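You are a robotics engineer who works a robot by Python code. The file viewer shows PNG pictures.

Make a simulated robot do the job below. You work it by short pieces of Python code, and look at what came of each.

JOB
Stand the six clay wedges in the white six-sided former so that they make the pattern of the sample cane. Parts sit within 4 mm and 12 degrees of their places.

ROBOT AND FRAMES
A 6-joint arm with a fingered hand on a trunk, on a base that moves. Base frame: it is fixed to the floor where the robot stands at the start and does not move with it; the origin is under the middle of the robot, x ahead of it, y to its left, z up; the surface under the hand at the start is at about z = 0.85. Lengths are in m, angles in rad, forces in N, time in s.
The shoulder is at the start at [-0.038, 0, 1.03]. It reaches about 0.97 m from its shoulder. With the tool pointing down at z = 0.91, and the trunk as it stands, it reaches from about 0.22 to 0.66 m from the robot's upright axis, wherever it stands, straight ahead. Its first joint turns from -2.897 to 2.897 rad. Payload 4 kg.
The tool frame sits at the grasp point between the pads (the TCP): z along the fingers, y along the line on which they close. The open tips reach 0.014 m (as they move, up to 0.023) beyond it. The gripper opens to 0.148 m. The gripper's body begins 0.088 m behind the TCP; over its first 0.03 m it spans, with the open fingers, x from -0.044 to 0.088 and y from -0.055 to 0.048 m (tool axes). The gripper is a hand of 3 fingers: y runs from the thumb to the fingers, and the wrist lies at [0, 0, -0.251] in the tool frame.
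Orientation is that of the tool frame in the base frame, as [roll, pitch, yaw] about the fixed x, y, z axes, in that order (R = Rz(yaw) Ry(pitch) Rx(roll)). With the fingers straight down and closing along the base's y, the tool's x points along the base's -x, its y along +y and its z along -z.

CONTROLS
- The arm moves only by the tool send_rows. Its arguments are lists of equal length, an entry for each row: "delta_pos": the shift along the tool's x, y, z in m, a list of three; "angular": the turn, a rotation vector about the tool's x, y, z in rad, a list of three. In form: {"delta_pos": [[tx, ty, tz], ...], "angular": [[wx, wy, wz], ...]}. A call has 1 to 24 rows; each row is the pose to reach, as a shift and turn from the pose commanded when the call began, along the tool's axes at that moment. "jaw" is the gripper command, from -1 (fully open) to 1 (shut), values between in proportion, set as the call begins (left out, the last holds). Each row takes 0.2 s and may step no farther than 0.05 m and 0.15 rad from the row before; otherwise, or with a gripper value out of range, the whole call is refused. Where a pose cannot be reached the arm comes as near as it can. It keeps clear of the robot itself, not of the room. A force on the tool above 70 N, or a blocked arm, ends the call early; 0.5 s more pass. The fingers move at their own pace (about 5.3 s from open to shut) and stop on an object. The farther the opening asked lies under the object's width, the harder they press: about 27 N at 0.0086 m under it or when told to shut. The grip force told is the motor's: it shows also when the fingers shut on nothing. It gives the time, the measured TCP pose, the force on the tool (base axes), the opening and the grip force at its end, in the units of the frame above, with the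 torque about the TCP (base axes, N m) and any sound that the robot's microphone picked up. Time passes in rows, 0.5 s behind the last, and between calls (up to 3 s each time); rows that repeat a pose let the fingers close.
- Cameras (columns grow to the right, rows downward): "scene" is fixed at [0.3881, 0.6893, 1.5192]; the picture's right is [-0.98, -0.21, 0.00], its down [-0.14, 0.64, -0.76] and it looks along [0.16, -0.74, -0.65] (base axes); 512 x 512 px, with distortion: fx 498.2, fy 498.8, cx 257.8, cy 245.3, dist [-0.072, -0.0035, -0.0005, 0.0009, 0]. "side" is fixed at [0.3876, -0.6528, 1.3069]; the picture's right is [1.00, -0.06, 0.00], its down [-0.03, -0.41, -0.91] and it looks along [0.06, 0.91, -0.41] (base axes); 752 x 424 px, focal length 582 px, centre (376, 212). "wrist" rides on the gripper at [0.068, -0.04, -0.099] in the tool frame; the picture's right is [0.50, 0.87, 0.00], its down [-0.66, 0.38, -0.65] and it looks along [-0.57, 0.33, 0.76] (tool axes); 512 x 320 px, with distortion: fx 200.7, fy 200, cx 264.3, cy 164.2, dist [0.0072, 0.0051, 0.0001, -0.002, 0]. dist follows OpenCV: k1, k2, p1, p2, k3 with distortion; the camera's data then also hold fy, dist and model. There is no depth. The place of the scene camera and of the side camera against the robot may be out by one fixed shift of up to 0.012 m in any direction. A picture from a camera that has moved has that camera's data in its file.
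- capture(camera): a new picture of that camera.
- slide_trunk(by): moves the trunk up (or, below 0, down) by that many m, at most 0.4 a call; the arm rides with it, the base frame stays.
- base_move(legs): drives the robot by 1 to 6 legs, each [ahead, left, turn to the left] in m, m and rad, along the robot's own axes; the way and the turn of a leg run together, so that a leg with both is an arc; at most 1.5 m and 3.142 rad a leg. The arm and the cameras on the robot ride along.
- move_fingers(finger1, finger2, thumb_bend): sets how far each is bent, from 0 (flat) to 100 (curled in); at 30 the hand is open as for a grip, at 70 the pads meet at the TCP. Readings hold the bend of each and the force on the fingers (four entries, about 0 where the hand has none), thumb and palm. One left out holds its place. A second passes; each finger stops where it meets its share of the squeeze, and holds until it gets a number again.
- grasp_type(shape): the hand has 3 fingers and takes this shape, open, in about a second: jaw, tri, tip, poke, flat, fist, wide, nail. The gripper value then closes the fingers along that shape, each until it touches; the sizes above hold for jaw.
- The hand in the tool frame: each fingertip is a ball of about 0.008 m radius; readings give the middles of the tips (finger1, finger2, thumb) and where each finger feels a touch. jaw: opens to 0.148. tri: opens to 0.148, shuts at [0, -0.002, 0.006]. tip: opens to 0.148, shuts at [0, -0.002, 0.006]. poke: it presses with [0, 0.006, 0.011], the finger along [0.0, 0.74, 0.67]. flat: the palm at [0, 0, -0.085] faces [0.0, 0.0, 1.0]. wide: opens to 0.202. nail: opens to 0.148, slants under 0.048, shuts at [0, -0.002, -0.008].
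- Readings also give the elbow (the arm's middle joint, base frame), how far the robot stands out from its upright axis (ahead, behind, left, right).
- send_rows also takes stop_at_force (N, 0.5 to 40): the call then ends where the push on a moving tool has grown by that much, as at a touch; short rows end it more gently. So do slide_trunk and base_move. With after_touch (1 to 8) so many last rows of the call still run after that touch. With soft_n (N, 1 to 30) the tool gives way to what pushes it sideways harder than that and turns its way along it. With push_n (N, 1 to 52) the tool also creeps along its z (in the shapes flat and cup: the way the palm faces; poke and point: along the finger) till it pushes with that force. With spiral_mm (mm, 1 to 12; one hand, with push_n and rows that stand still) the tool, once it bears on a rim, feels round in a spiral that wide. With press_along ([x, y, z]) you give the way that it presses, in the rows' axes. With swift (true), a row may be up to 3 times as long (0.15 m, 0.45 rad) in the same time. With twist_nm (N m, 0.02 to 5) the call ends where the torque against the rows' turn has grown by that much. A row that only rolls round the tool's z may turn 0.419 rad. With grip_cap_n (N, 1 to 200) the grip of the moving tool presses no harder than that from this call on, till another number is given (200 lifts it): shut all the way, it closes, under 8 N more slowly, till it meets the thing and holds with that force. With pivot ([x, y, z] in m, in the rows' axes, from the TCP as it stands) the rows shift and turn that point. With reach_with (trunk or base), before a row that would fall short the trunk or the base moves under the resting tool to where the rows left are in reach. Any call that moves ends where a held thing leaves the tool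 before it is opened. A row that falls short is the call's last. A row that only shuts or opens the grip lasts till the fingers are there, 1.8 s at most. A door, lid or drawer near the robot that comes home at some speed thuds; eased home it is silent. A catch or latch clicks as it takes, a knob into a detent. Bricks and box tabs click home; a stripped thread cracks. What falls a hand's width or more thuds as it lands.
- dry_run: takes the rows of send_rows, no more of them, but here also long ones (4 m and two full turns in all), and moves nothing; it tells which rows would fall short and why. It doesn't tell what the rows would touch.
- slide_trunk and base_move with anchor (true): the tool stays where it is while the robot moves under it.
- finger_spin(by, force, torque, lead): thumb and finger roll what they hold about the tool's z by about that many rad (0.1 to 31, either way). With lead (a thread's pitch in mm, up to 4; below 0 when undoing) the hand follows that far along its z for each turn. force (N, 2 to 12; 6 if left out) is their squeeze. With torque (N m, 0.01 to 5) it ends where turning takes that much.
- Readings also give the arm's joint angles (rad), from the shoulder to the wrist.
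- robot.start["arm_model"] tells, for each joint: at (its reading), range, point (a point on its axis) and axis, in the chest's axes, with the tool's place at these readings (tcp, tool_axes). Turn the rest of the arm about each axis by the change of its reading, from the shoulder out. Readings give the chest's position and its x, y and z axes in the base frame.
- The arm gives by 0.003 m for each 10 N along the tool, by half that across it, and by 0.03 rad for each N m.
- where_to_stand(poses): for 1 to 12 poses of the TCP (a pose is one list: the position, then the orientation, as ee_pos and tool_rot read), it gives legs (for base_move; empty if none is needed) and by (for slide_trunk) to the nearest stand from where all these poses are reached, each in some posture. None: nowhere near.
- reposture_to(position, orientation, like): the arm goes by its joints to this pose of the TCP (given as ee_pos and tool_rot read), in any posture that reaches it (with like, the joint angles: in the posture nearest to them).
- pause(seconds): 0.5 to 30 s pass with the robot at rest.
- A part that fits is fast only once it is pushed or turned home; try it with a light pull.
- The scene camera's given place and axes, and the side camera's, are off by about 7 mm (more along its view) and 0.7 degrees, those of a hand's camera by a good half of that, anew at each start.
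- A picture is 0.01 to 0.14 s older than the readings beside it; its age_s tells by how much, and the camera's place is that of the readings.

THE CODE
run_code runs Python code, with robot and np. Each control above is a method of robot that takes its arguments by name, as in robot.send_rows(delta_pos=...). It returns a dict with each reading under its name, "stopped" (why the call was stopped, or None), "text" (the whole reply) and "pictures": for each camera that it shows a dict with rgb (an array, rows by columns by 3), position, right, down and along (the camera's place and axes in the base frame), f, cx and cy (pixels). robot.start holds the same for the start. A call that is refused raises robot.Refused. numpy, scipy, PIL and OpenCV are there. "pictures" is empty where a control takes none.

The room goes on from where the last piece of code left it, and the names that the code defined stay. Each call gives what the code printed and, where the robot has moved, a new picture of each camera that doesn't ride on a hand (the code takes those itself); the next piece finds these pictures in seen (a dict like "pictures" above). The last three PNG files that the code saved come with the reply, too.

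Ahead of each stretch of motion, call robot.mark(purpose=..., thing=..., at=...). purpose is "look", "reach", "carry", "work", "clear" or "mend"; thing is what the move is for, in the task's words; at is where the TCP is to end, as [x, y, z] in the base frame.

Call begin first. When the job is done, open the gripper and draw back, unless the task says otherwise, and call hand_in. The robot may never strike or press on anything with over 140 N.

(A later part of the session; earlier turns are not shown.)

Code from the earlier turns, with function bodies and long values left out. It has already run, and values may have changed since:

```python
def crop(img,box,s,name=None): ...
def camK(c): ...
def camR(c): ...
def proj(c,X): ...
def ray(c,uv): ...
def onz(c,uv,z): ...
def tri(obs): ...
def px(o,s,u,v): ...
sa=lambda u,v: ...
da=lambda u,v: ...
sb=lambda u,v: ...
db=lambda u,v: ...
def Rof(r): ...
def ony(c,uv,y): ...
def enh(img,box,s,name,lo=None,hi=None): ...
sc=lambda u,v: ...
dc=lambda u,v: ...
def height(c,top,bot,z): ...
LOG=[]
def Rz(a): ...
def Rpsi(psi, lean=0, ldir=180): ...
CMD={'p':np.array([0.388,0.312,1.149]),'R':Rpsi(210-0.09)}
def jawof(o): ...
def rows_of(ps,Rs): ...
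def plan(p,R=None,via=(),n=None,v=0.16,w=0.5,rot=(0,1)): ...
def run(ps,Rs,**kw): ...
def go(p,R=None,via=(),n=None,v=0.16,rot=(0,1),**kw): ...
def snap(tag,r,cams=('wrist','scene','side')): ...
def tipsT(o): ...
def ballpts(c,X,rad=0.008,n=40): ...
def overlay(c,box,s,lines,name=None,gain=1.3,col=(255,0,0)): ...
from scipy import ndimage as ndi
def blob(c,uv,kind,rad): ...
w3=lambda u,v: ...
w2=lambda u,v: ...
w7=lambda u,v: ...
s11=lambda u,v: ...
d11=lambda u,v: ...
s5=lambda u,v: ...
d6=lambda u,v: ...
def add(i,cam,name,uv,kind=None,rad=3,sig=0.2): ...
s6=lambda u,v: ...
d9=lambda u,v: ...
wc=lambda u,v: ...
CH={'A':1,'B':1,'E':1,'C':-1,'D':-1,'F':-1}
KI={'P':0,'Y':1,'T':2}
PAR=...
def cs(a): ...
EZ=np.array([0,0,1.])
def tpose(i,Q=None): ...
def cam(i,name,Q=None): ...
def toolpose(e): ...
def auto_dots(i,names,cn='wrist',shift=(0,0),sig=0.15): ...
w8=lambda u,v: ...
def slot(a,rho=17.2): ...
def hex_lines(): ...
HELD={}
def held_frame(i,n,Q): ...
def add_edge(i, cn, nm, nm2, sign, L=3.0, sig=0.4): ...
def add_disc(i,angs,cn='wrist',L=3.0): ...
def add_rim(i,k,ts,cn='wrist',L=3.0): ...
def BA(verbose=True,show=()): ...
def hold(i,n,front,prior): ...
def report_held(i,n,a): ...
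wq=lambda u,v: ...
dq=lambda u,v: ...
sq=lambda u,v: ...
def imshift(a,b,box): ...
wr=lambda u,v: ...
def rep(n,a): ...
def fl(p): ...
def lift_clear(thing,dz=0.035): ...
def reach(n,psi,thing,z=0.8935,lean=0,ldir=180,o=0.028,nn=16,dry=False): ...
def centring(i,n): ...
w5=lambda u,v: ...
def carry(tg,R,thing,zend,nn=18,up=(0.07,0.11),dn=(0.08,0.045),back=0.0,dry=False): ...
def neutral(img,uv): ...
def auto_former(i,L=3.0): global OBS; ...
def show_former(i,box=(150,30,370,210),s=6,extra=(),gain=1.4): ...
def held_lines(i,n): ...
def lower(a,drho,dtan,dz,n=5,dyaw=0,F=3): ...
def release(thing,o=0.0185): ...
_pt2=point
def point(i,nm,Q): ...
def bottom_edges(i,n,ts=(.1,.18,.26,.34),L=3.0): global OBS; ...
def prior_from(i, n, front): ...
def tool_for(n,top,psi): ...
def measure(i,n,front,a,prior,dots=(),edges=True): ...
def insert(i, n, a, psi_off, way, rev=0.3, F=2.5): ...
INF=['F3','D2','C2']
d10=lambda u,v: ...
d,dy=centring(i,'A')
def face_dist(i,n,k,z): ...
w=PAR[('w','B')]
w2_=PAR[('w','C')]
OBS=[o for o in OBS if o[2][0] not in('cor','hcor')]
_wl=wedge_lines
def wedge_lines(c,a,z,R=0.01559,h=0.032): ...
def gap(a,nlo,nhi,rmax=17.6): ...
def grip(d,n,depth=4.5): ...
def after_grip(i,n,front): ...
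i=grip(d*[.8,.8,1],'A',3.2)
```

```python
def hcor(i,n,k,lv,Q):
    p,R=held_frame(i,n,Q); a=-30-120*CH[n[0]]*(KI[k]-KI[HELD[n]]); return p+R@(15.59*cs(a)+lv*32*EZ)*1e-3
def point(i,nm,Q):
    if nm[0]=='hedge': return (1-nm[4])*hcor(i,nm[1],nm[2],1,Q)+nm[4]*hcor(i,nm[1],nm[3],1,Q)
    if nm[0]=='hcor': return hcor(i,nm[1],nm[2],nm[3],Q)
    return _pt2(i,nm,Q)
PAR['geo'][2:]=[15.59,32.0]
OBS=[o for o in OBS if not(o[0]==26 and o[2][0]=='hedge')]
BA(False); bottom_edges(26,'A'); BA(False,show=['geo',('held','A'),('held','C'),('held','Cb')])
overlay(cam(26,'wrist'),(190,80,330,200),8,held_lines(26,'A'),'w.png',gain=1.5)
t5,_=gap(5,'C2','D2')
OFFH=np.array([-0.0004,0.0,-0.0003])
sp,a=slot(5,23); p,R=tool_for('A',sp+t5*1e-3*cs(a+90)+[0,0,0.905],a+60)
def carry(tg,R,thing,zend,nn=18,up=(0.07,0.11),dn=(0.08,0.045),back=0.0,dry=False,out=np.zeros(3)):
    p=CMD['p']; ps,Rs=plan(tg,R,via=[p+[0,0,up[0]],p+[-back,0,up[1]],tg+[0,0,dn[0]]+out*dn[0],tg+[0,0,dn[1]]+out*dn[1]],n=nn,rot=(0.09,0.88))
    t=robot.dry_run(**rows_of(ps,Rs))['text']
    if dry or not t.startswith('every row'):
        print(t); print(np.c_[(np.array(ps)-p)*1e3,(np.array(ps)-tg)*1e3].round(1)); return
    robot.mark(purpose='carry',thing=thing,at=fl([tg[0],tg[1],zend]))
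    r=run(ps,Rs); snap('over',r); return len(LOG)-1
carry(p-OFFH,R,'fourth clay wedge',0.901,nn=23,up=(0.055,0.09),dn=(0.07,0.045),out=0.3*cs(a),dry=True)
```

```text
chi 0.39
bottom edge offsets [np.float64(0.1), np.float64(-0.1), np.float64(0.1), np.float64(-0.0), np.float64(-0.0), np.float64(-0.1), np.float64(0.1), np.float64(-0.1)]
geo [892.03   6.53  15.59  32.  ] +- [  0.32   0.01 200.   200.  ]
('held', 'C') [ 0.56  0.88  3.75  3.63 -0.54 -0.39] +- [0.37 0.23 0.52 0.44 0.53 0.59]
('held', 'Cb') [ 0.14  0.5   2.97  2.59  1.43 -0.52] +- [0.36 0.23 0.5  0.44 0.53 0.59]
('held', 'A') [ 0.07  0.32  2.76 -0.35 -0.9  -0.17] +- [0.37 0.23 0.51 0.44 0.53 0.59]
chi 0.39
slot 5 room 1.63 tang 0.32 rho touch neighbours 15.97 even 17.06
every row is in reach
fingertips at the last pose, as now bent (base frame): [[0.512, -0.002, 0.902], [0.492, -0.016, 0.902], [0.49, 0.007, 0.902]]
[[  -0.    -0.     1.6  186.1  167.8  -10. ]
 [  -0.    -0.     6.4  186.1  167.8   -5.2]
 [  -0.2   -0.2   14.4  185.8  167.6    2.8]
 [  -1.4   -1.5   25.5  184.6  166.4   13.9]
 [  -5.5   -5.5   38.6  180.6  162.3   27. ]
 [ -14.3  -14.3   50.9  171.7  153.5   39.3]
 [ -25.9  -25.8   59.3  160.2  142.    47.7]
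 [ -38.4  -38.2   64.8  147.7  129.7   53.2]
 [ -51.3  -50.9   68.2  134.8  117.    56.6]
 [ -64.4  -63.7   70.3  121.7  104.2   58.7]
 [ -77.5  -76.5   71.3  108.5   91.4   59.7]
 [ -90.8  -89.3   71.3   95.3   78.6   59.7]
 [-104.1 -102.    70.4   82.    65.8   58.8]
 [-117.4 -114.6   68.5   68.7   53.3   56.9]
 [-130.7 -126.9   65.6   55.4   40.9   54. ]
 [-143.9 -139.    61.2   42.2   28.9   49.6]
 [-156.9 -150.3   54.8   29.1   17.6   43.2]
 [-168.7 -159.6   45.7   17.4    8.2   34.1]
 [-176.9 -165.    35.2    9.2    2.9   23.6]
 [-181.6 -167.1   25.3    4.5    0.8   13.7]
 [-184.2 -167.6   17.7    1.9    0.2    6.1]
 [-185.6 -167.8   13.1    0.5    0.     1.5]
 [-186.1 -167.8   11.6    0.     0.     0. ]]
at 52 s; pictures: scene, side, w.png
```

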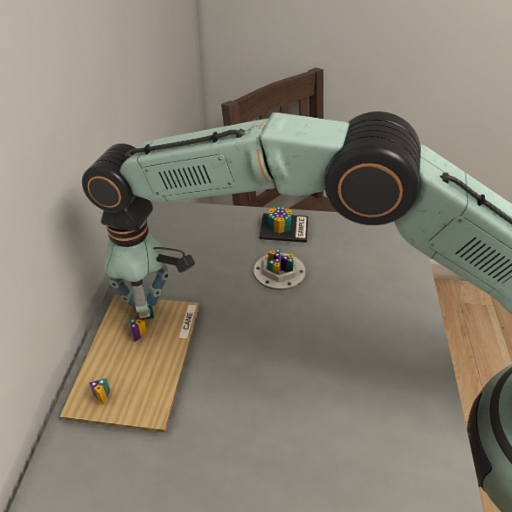

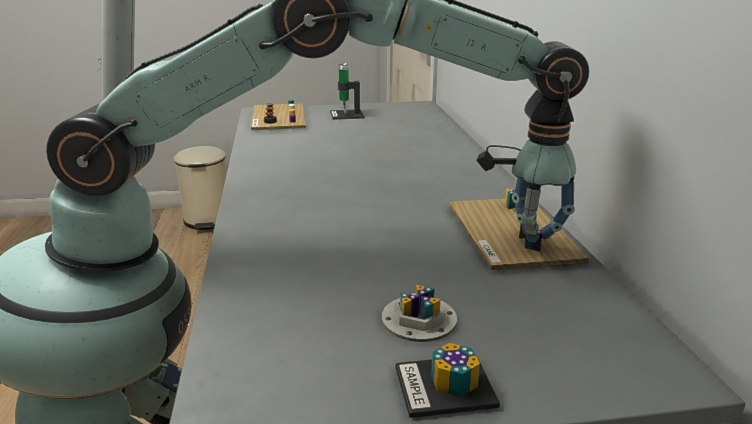

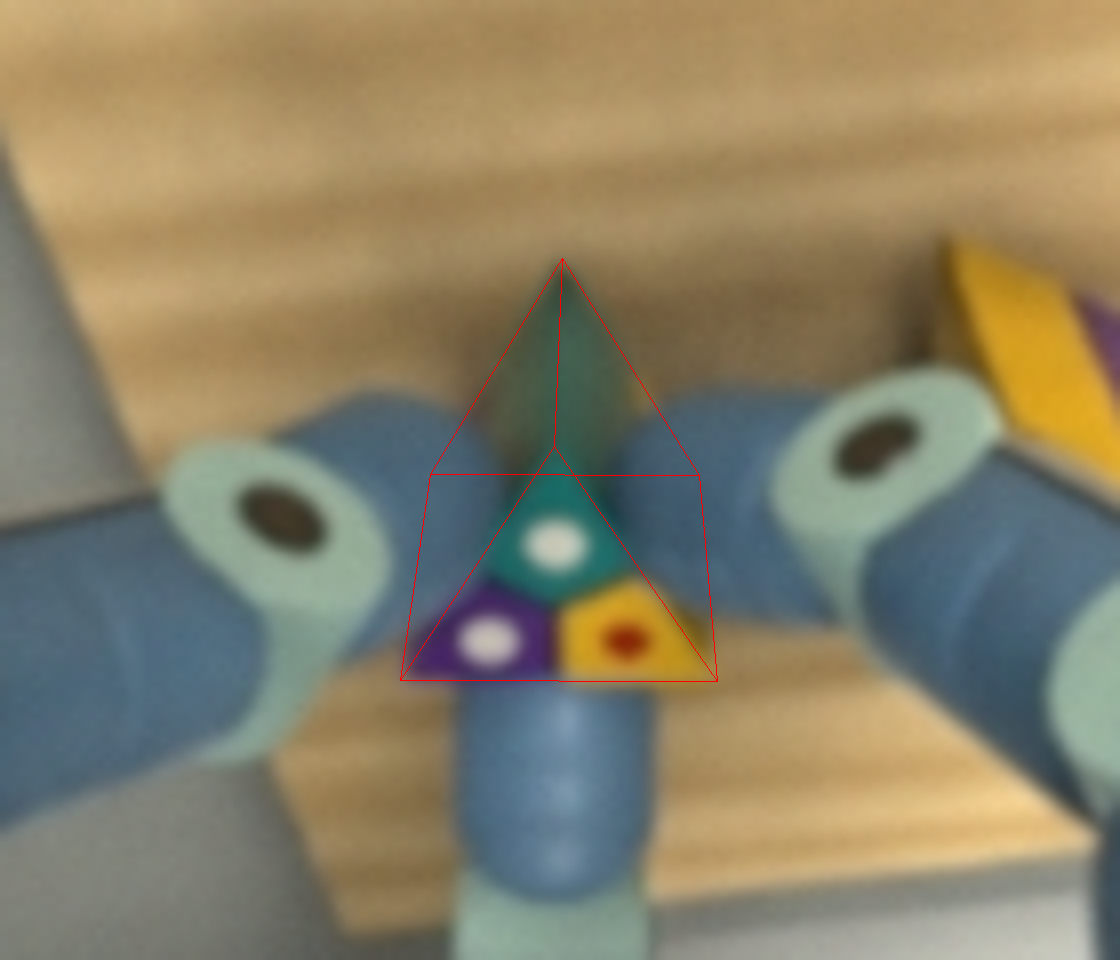

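```python
i=carry(p-OFFH,R,'fourth clay wedge',0.901,nn=23,up=(0.055,0.09),dn=(0.07,0.045),out=0.3*cs(a))
measure(i,'Ab','T',5,PAR[('held','A')]);
```

```text
27 over t 57.4 cmd [ 0.4982 -0.0027  0.9081] ee-cmd [-0.3 -0.5  1. ] rot [-0.03  0.09  0.22]
  cam in cmd [ 66.9 -40.1 -99.6] F [-0.2, -0.7, -0.6] open 0.0114 grip 4.6 [4.1, 4.1, 0.0, 0.1, 4.5, 0.1]
  tips [[0.0123, 0.0071, 0.0064], [-0.012, 0.0058, 0.006], [0.0002, -0.0139, 0.0064]] q [0.45, 0.36, 0.0, 1.681, 0.119, 0.934, 0.44] chest [-0.0089, 0.2089, 1.0365]
chi 0.38
bottom edge offsets [np.float64(-0.1), np.float64(0.2), np.float64(-0.2), np.float64(2.6), np.float64(0.6), np.float64(0.7), np.float64(0.9), np.float64(1.0)]
hex [475.27  -5.45  95.3   41.95 854.24  35.11  29.43 868.33] +- [0.16 0.18 0.11 0.08 0.33 0.29 0.06 0.32]
('held', 'Ab') [ 0.06 -0.05  2.47  0.    0.28  1.  ] +- [0.36 0.22 0.5  0.46 0.54 0.59]
('t', 27) [-0.57  0.46  0.01  0.01  0.01 -0.01] +- [0.27 0.32 0.33 0.09 0.09 0.09]
  out (27, 'wrist', ('hedge', 'Ab', 'T', 'P', 0.34)) [-2.4  0. ]
chi 0.4
edges 20
top [497.   -2.8 905.3] rho 21.93 tang 0.62
bot [497.4  -2.3 873.3] rho 22.37 tang 1.11
yaw err -1.05 tool-cmd [-1.18 -0.21 -0.33]
at 57 s; pictures: scene, side, w.png, a.png, b.png
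```

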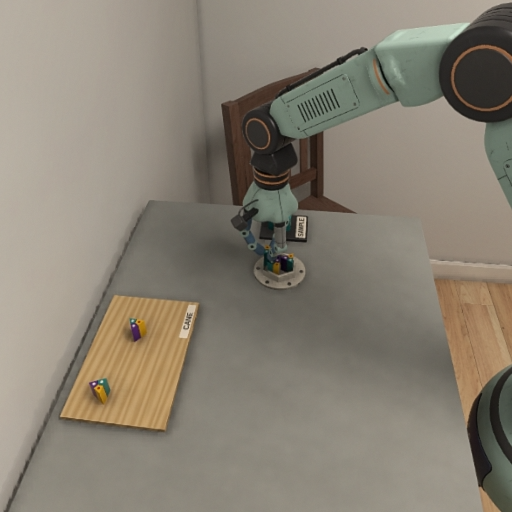

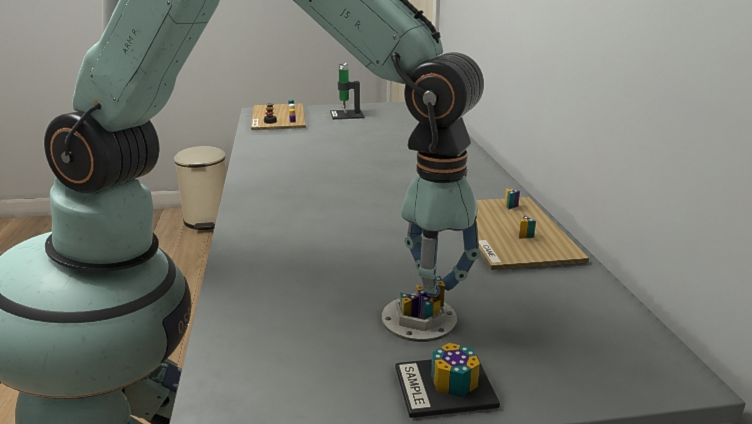

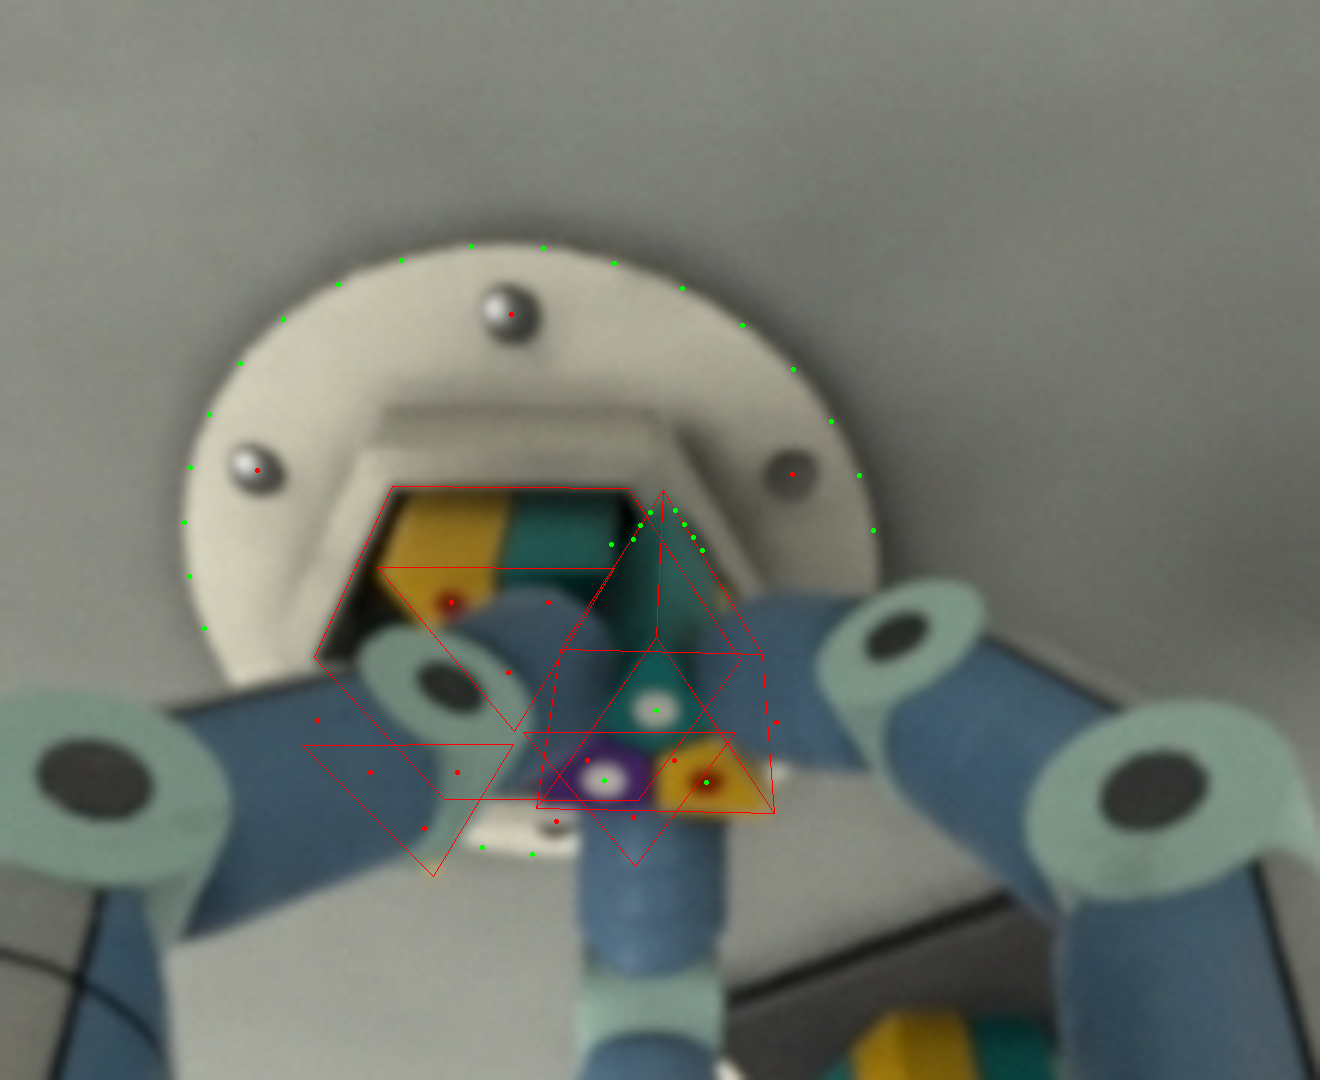

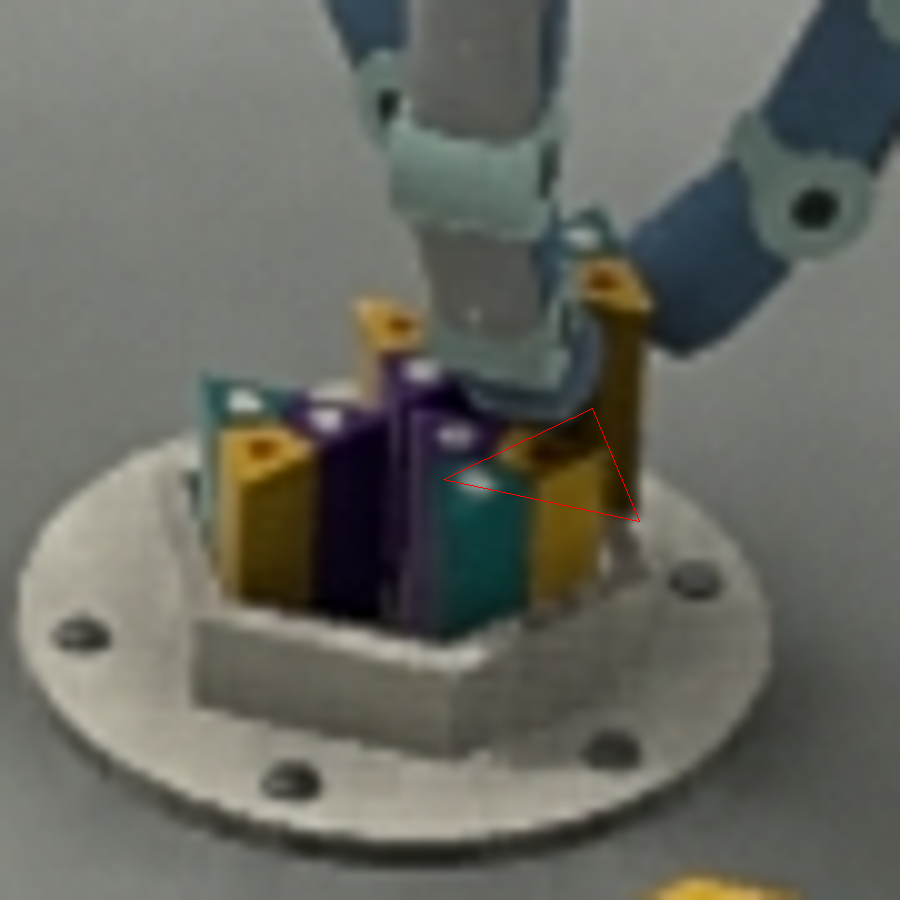

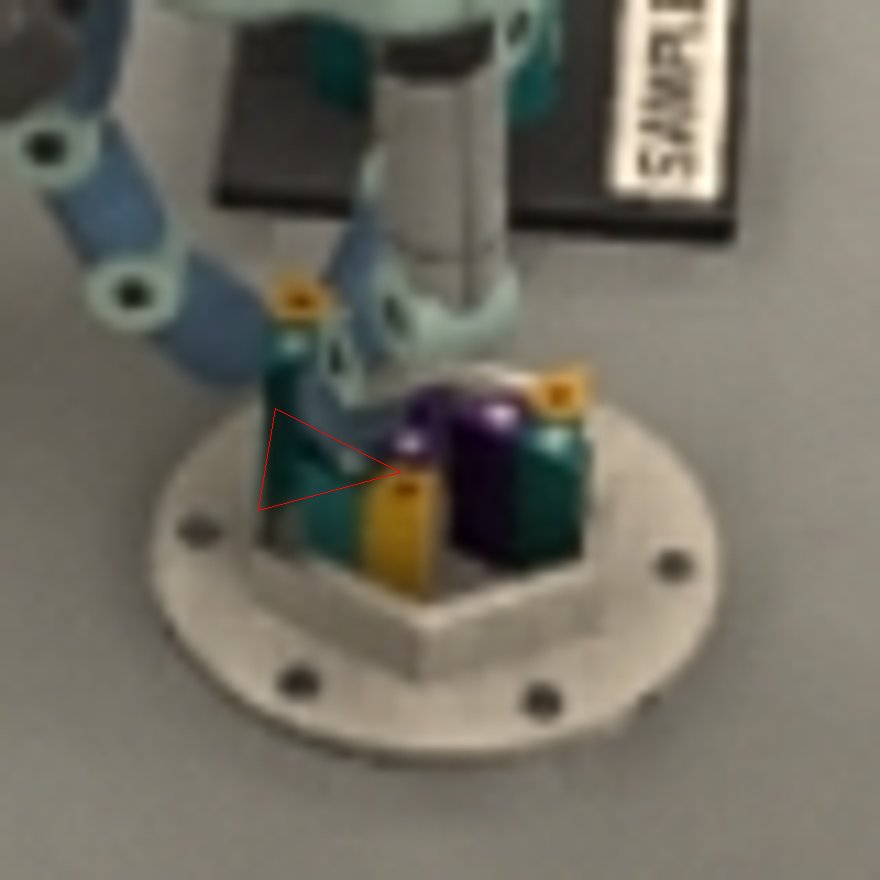

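```python
s11b=lambda u,v:px((240,220),11,u,v)
OBS=[o for o in OBS if not(o[0]==27 and o[2]==('hedge','Ab','T','P',0.34))]
add(27,'side',('hdot','Ab','Y'),d10(603,281),sig=0.25); add(27,'side',('hdot','Ab','T'),d10(583,237),sig=0.25); add(27,'scene',('hdot','Ab','Y'),s11b(300,300),sig=0.25)
w6=lambda u,v:px((150,30),6,u,v)
for k,uv in {1:(512,315),2:(258,470),0:(792,475)}.items(): add(27,'wrist',('screw',k),w6(*uv),sig=0.3)
BA(False,show=[('held','Ab')]); report_held(27,'Ab',5); t5,_=gap(5,'C2','D2')
i=insert(27,'Ab',5,60,[(20.8,t5,904.8),(18.6,t5,904.2),(16.9,t5,903.5),(16.4,t5,902.5),(16.4,t5,901),(16.5,t5,899.6),(16.6,t5,898.9)])
measure(i,'Ac','T',5,PAR[('held','Ab')],edges=False);
```

```text
('held', 'Ab') [ 0.18 -0.1   2.33 -0.43  0.04  0.84] +- [0.21 0.16 0.34 0.46 0.53 0.57]
chi 0.38
top [497.2  -2.6 905.4] rho 22.10 tang 0.76
bot [497.6  -2.4 873.4] rho 22.53 tang 0.98
yaw err -0.86 tool-cmd [-1.08 -0.14 -0.28]
slot 5 room 1.65 tang 0.32 rho touch neighbours 15.95 even 17.05
STOPPED stopped in row 7: the force on the tool changed by as much as was asked; the commanded pose now lies on the row's line, as far along as the tool got
28 ins t 59.4 cmd [ 0.4918 -0.0033  0.9021] ee-cmd [0. 0. 0.] rot [ 0.23 -0.15 -0.24]
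  cam in cmd [  67.5  -40.3 -101.4] F [-0.6, -0.5, 0.3] open 0.0114 grip 4.3 [4.1, 5.1, 0.0, 0.0, 4.5, 0.0]
  tips [[0.0123, 0.0071, 0.0064], [-0.012, 0.0058, 0.006], [0.0002, -0.0139, 0.0064]] q [0.452, 0.36, 0.0, 1.7, 0.113, 0.922, 0.429] chest [-0.0089, 0.2089, 1.0365]
chi 0.38
hex [475.29  -5.44  95.28  41.95 854.2   35.11  29.44 868.28] +- [0.15 0.16 0.1  0.08 0.31 0.29 0.06 0.3 ]
('held', 'Ac') [ 0.18 -0.12  2.35 -0.26 -0.44  0.87] +- [0.41 0.24 0.55 1.   0.97 0.61]
('t', 28) [-0.03  0.07 -0.17  0.   -0.01 -0.  ] +- [0.24 0.27 0.29 0.09 0.09 0.09]
chi 0.38
edges 22
top [491.   -3.2 899.8] rho 15.89 tang 0.77
bot [490.9  -3.2 867.8] rho 15.72 tang 0.81
yaw err -0.29 tool-cmd [-0.83 -0.14  0.09]
at 59 s; pictures: scene, side, w.png, a.png, b.png
```

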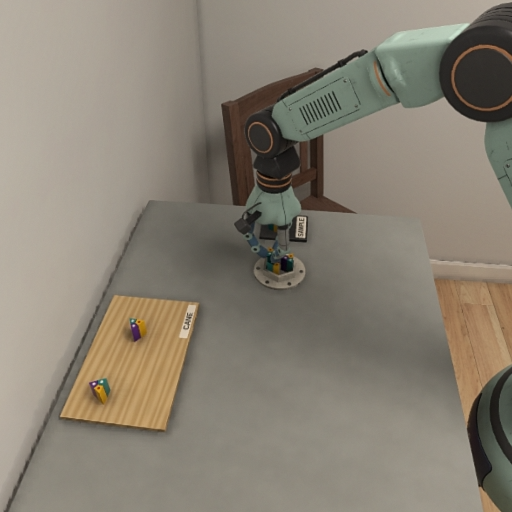

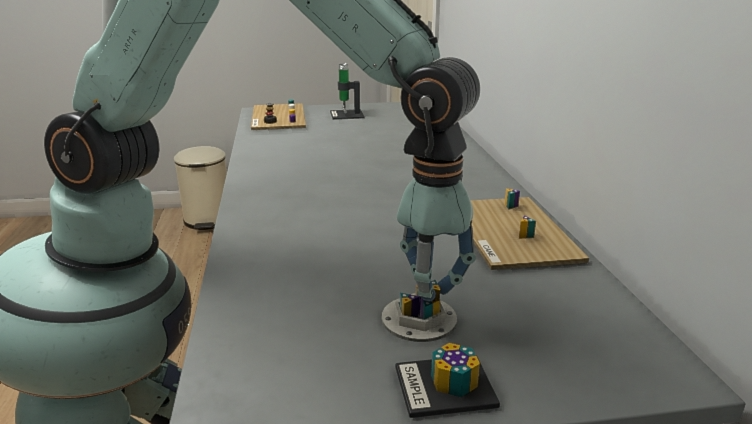

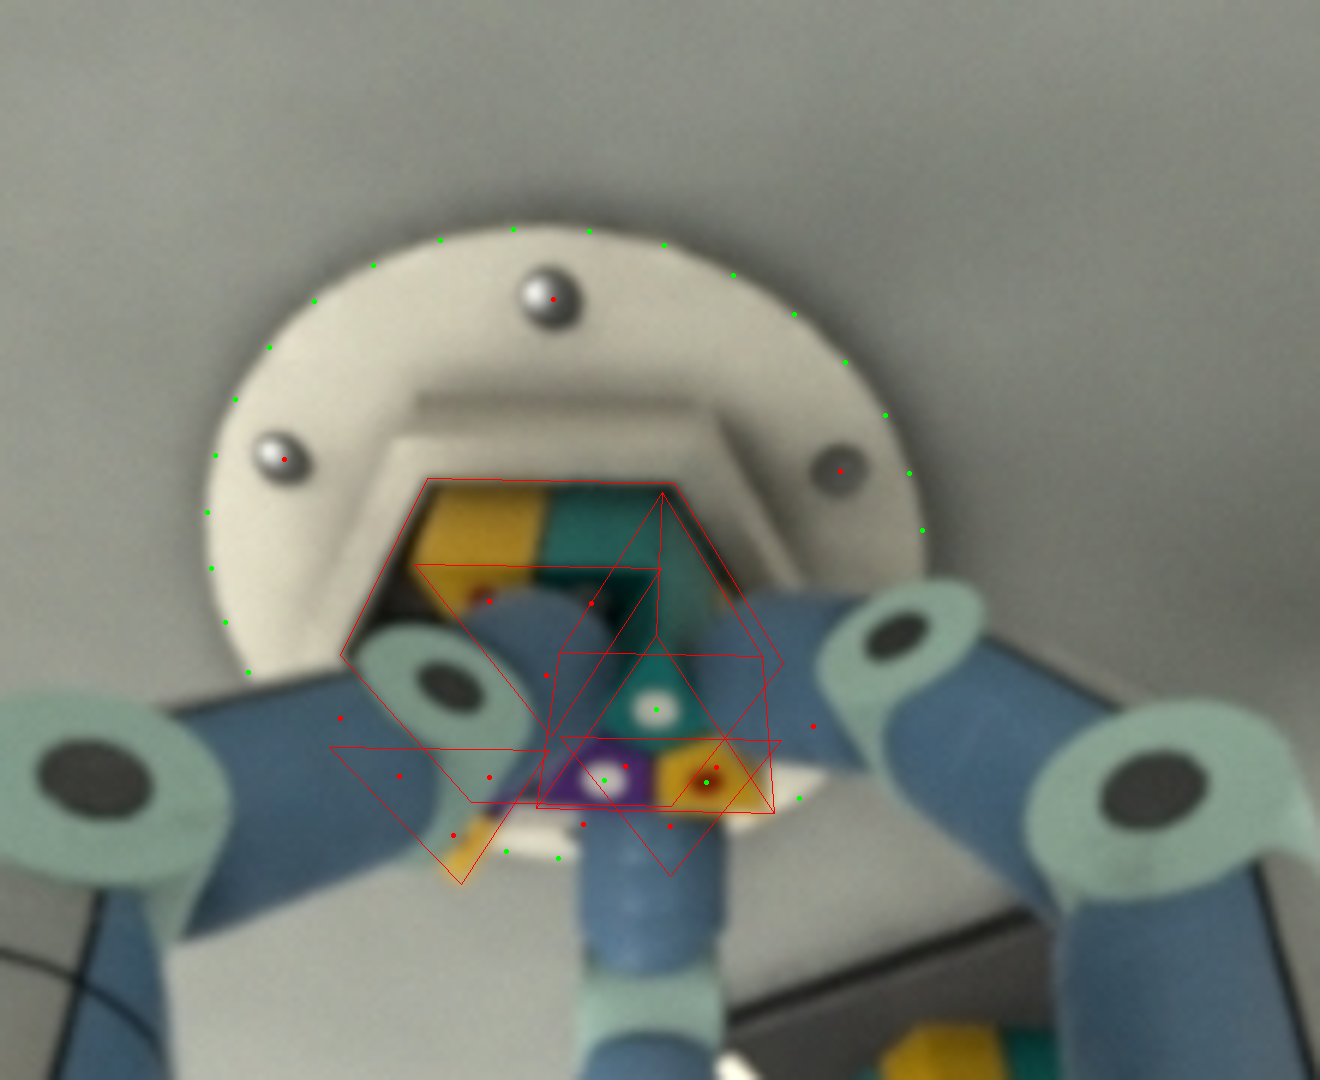

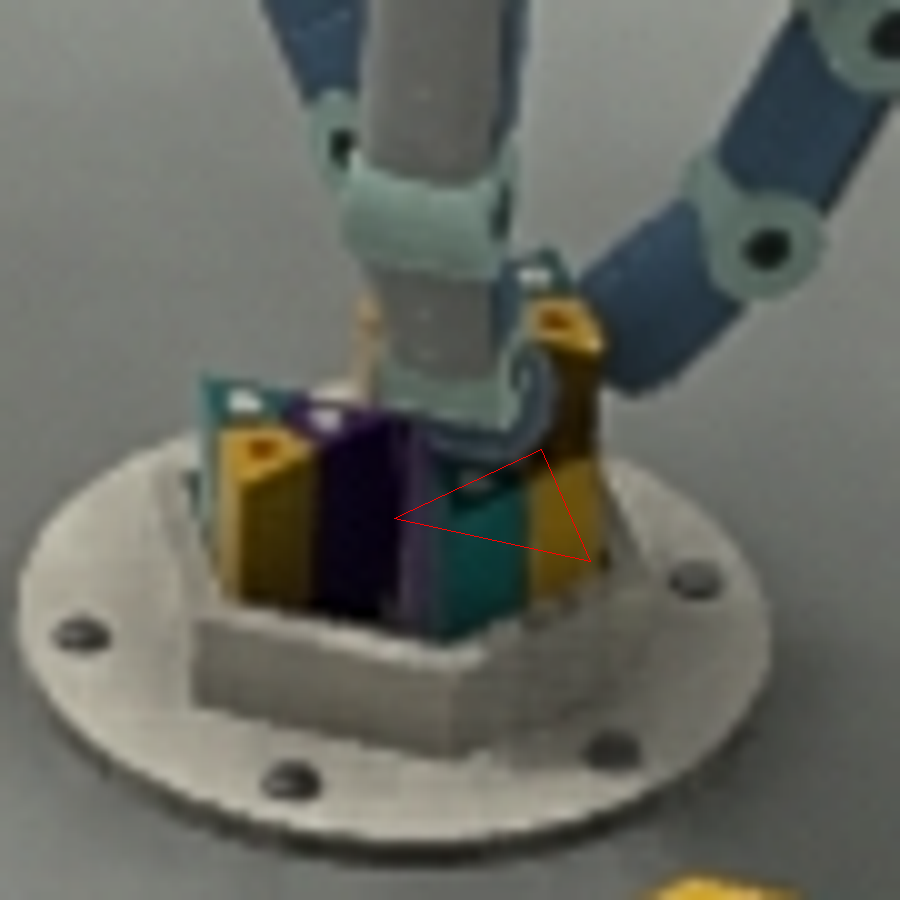

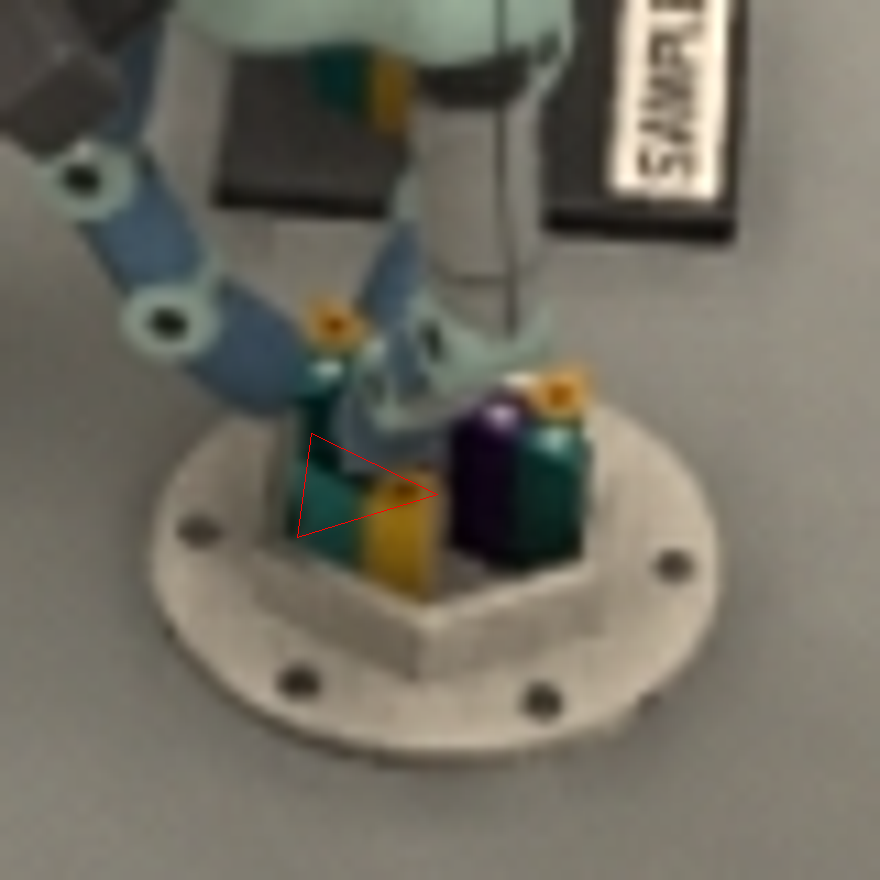

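```python
i=28; p,R=tpose(i); T=p+tipsT(0.012)@R.T; print(T*1e3, LOG[i]['r']['text'])
overlay(cam(i,'side'),(405,265,465,315),18,[ballpts(cam(i,'side'),x) for x in T],'a.png',gain=1.8);overlay(cam(i,'scene'),(250,235,300,280),20,[ballpts(cam(i,'scene'),x) for x in T],'b.png',gain=1.6);
CMD['p']=np.array([0.4926,-0.0037,0.9024])
```

```text
[[504.88467294  -1.9536133  896.18080907]
 [485.23213585 -16.15815167 896.08659988]
 [482.75669211   7.96287678 896.3060648 ]] time: 59.4
ee_pos: [0.4918, -0.0033, 0.9021]
tool_rot: [-3.133, -0.005, 0.624]
contact_force: [-0.6, -0.5, 0.3]
moment: [-0.05, 0.03, 0.0]
opening: 0.0114
gripper_force: 4.3
shape: jaw
bend: [67.0, 67.0, 67.0]
finger forces: [4.1, 5.1, 0.0, 0.0, 4.5, 0.0]
fingertips: [[0.0123, 0.0071, 0.0064], [-0.012, 0.0058, 0.006], [0.0002, -0.0139, 0.0064]]
touch: [[0.0065, 0.0042, 0.006], [-0.0077, 0.0039, 0.0071], [0.0, -0.0083, 0.0065]]
joint angles: [0.452, 0.36, 0.0, 1.7, 0.113, 0.922, 0.429]
elbow: [0.2304, 0.136, 1.3367]
joints allow a turn about the tool's z of: [2.443, -3.316]
trunk travel left (down, up): [-0.181, 0.136]
robot x, y, heading: [0.0552, 0.2103, -0.002]
stands out: [0.492, 0.312, 0.333, 0.27]
chest position: [-0.0089, 0.2089, 1.0365]
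chest axes: [[0.9826, -0.0015, -0.1855], [0.0016, 1.0, 0.0], [0.1855, -0.0003, 0.9826]]
stopped in row 7: the force on the tool changed by as much as was asked; the commanded pose now lies on the row's line, as far along as the tool got
at 59 s; pictures: a.png, b.png
```

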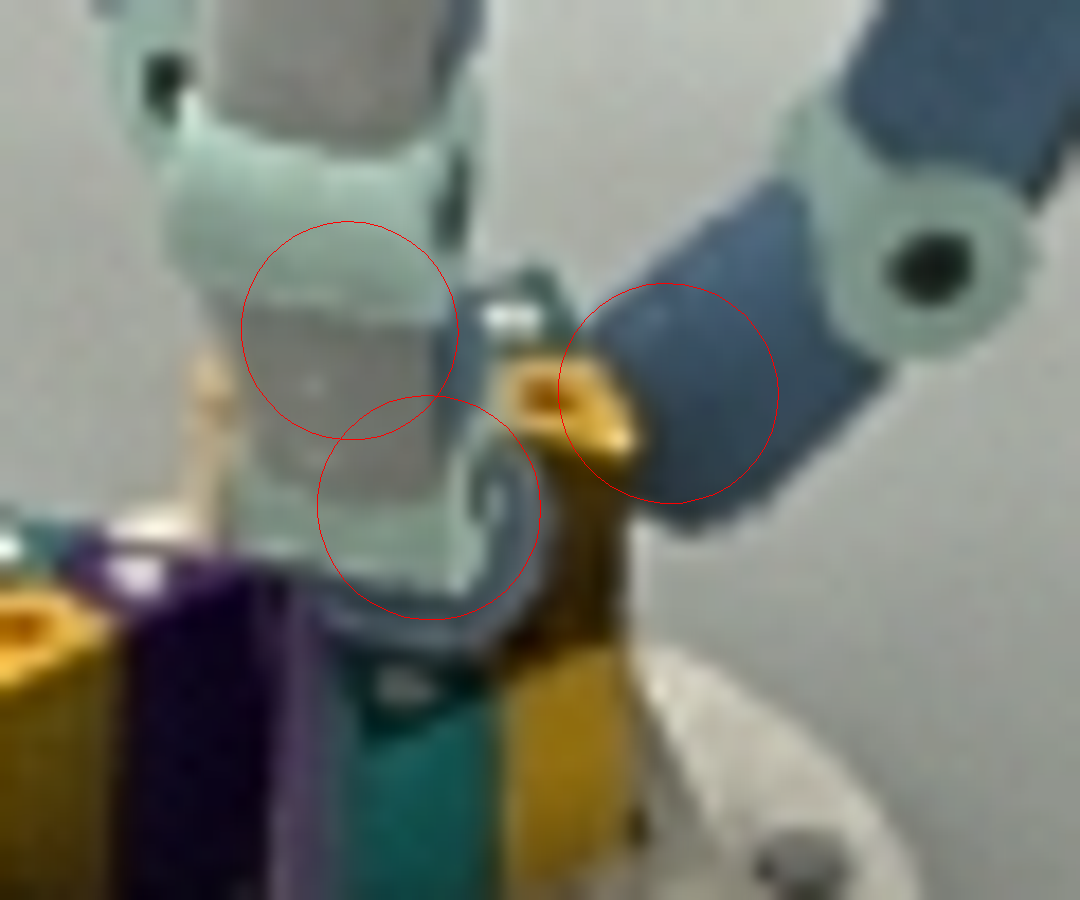

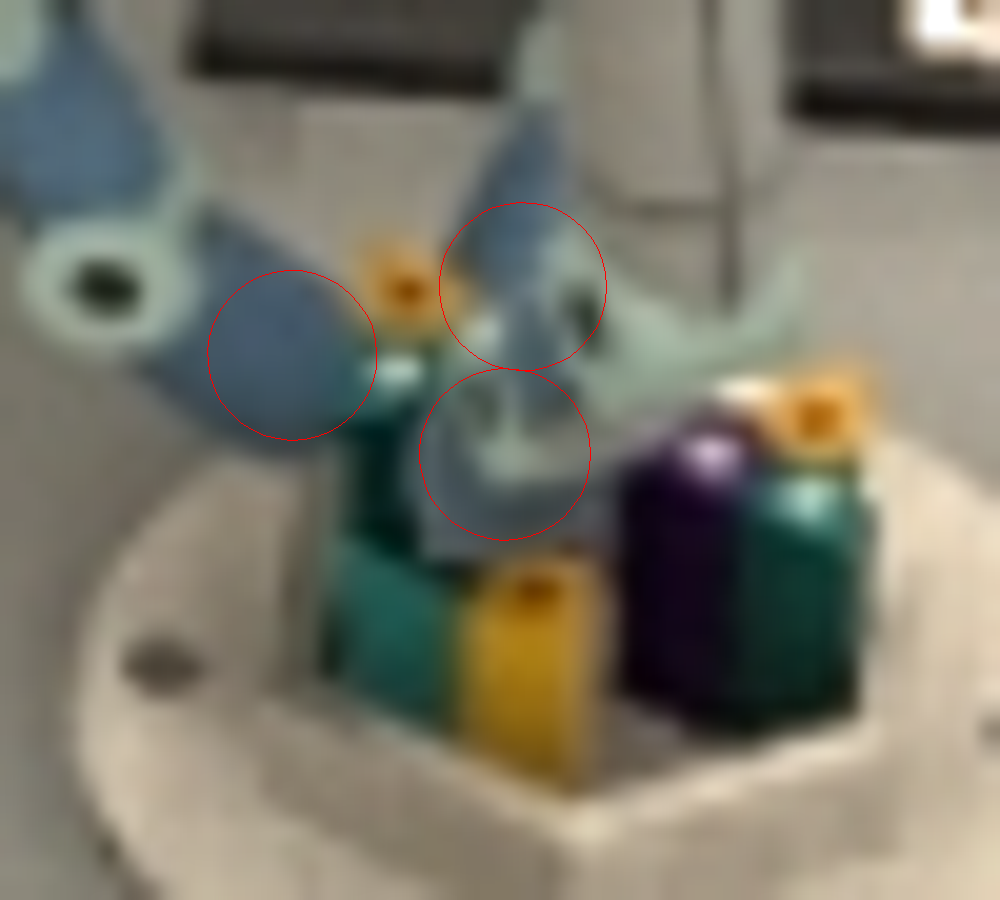

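```python
tg=CMD['p']+0.0004*cs(5)+[0,0,0.0008]
r=run([tg],[CMD['R']]); snap('ease',r); i=len(LOG)-1
measure(i,'Ad','T',5,PAR[('held','Ab')],edges=False); print(r.get('touch'))
```

```text
29 ease t 59.9 cmd [ 0.493  -0.0037  0.9032] ee-cmd [-0.2 -0.7  0.3] rot [ 0.28 -0.11 -0.24]
  cam in cmd [  66.3  -39.5 -100.9] F [-0.1, 0.3, 0.1] open 0.0114 grip 5.4 [4.7, 4.8, 0.0, 0.0, 5.2, 0.1]
  tips [[0.0123, 0.0071, 0.0064], [-0.0123, 0.0071, 0.0055], [0.0001, -0.0134, 0.0073]] q [0.454, 0.361, 0.0, 1.693, 0.113, 0.927, 0.429] chest [-0.0088, 0.2089, 1.0365]
chi 0.37
hex [475.31  -5.47  95.28  41.95 854.21  35.11  29.44 868.29] +- [0.14 0.15 0.1  0.08 0.3  0.29 0.06 0.29]
('held', 'Ad') [ 0.19  0.11  2.32 -0.15 -0.33  0.43] +- [0.41 0.24 0.55 1.   0.96 0.61]
('t', 29) [-0.15  0.16  0.03  0.    0.01 -0.  ] +- [0.23 0.25 0.31 0.09 0.09 0.09]
chi 0.37
edges 21
top [492.4  -4.3 900.6] rho 17.14 tang -0.37
bot [492.2  -4.1 868.6] rho 16.98 tang -0.22
yaw err 0.17 tool-cmd [-0.79 -0.64 -0.25]
[[0.007, 0.0047, 0.0065], [-0.0069, 0.0039, 0.0054], [0.0006, -0.0081, 0.0063]]
at 60 s; pictures: scene, side, w.png, a.png, b.png
```

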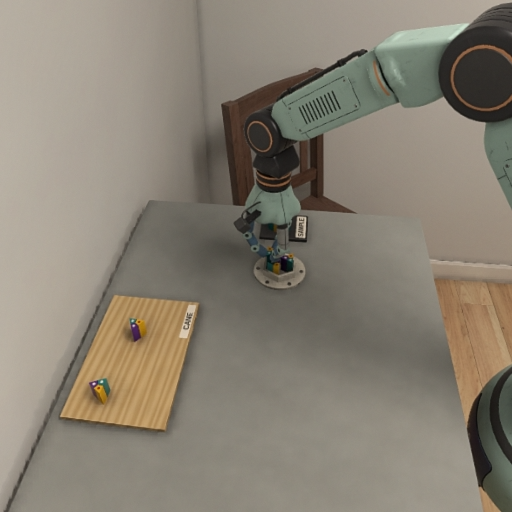

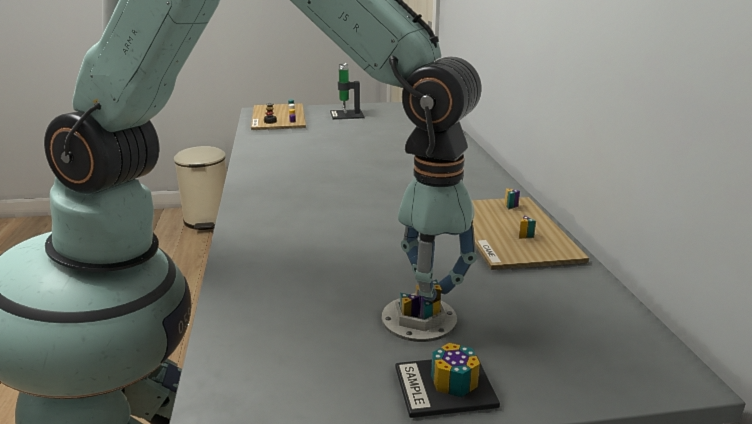

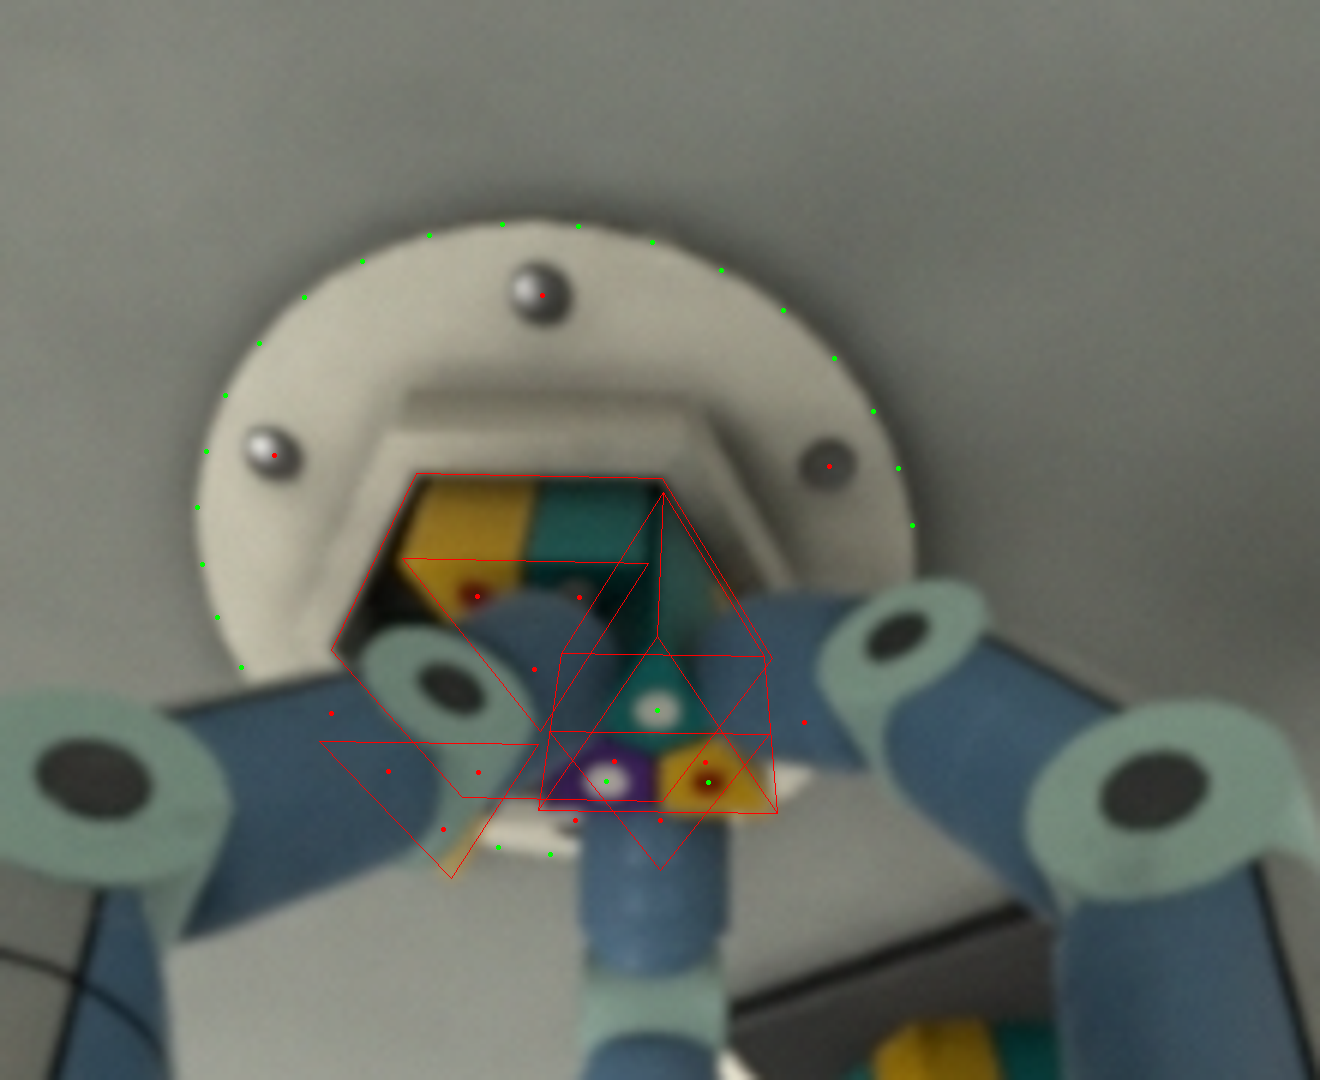

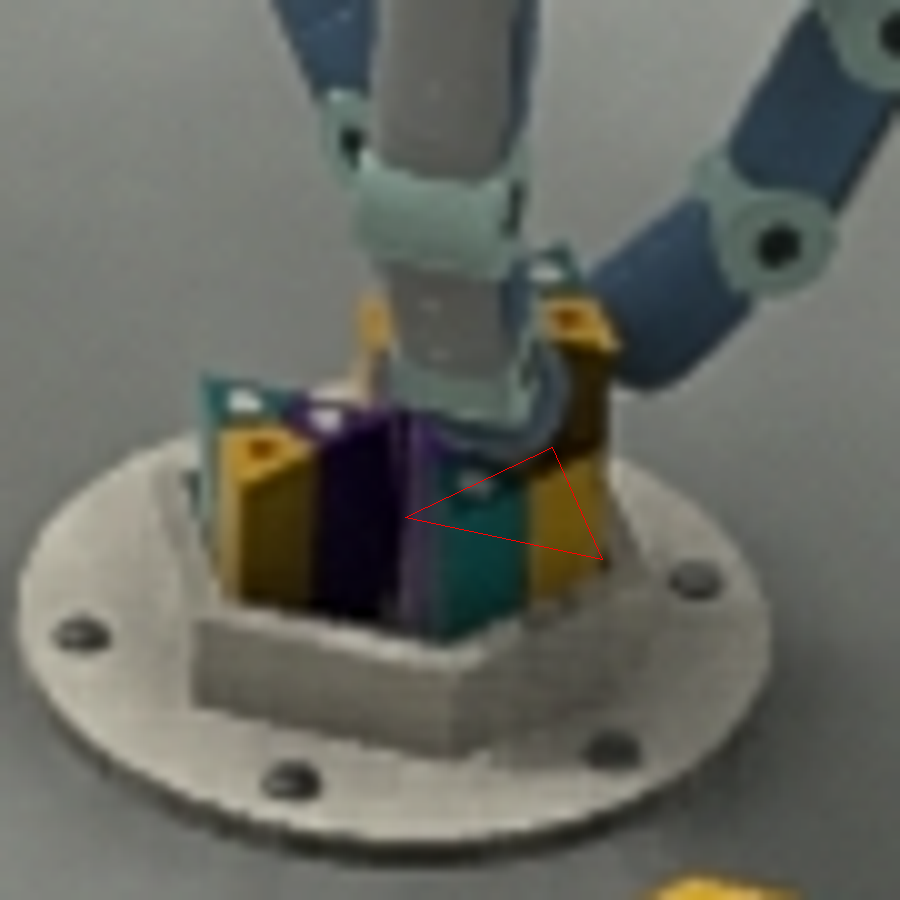

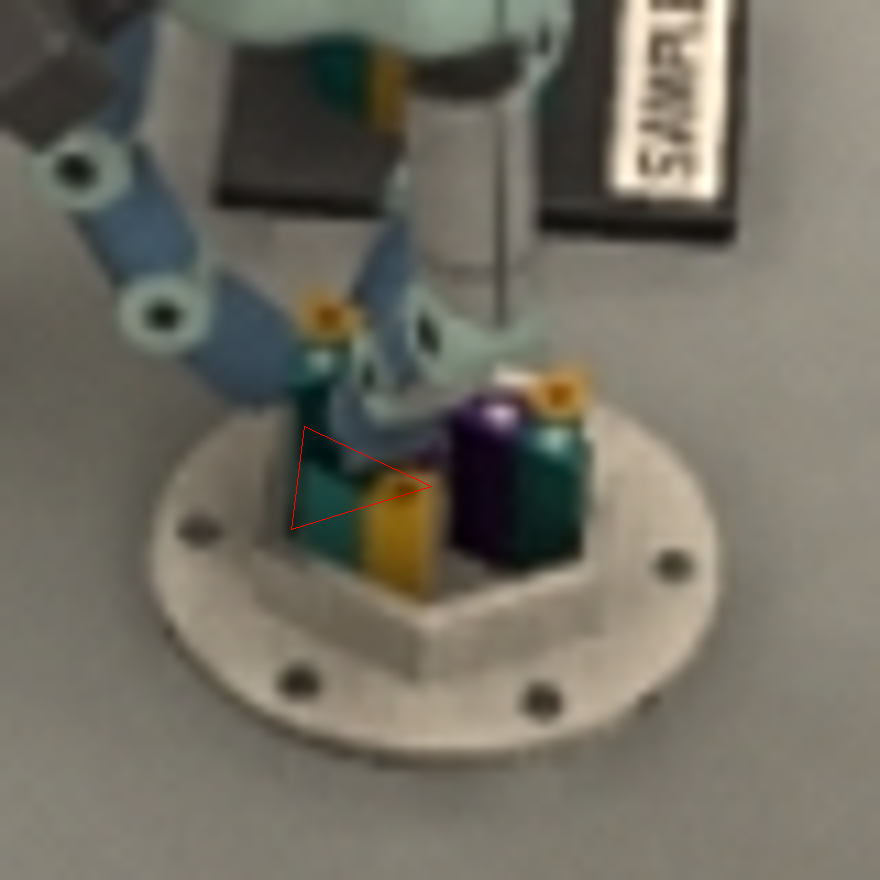

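```python
tg=CMD['p']+0.0006*cs(5)+0.0004*cs(95)
r=run([tg],[CMD['R']]); snap('ease',r); i=len(LOG)-1
top,bot,_=measure(i,'Ae','T',5,PAR[('held','Ab')],edges=False)
def rho_of(q,a): return (q*1e3-np.r_[PAR['hex'][:2],0])@cs(a+0.3)
if max(rho_of(top,5),rho_of(bot,5))<16.9:
    i=release('fourth clay wedge',o=0.020)
    auto_former(i); BA(False); show_former(i)
    overlay(cam(i,'side'),(380,255,470,345),10,[],'a.png');overlay(cam(i,'scene'),(240,220,320,300),11,[],'b.png')
```

```text
30 ease t 60.6 cmd [ 0.4936 -0.0032  0.9032] ee-cmd [-0.8 -0.2 -0.5] rot [ 0.28 -0.11 -0.24]
  cam in cmd [ 66.2 -39.3 -99.5] F [1.4, 0.3, -0.6] open 0.0115 grip 5.4 [4.6, 4.8, 0.0, 0.0, 5.0, 0.0]
  tips [[0.0123, 0.0071, 0.0064], [-0.0123, 0.0071, 0.0055], [0.0001, -0.0134, 0.0073]] q [0.452, 0.363, 0.0, 1.689, 0.113, 0.929, 0.431] chest [-0.0088, 0.2089, 1.0365]
chi 0.37
hex [475.28  -5.47  95.28  41.94 854.19  35.11  29.44 868.28] +- [0.13 0.14 0.1  0.08 0.3  0.29 0.06 0.28]
('held', 'Ae') [ 0.21  0.11  2.28 -0.19 -0.47  0.46] +- [0.41 0.23 0.55 1.   0.97 0.61]
('t', 30) [ 0.25 -0.06  0.35 -0.01  0.    0.  ] +- [0.22 0.23 0.31 0.09 0.09 0.09]
chi 0.37
edges 21
top [493.3  -4.  900.4] rho 18.06 tang -0.16
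bot [493.1  -3.9 868.4] rho 17.85 tang -0.08
yaw err 0.16 tool-cmd [-0.51 -0.8  -0.48]
at 61 s; pictures: scene, side, w.png, a.png, b.png
```

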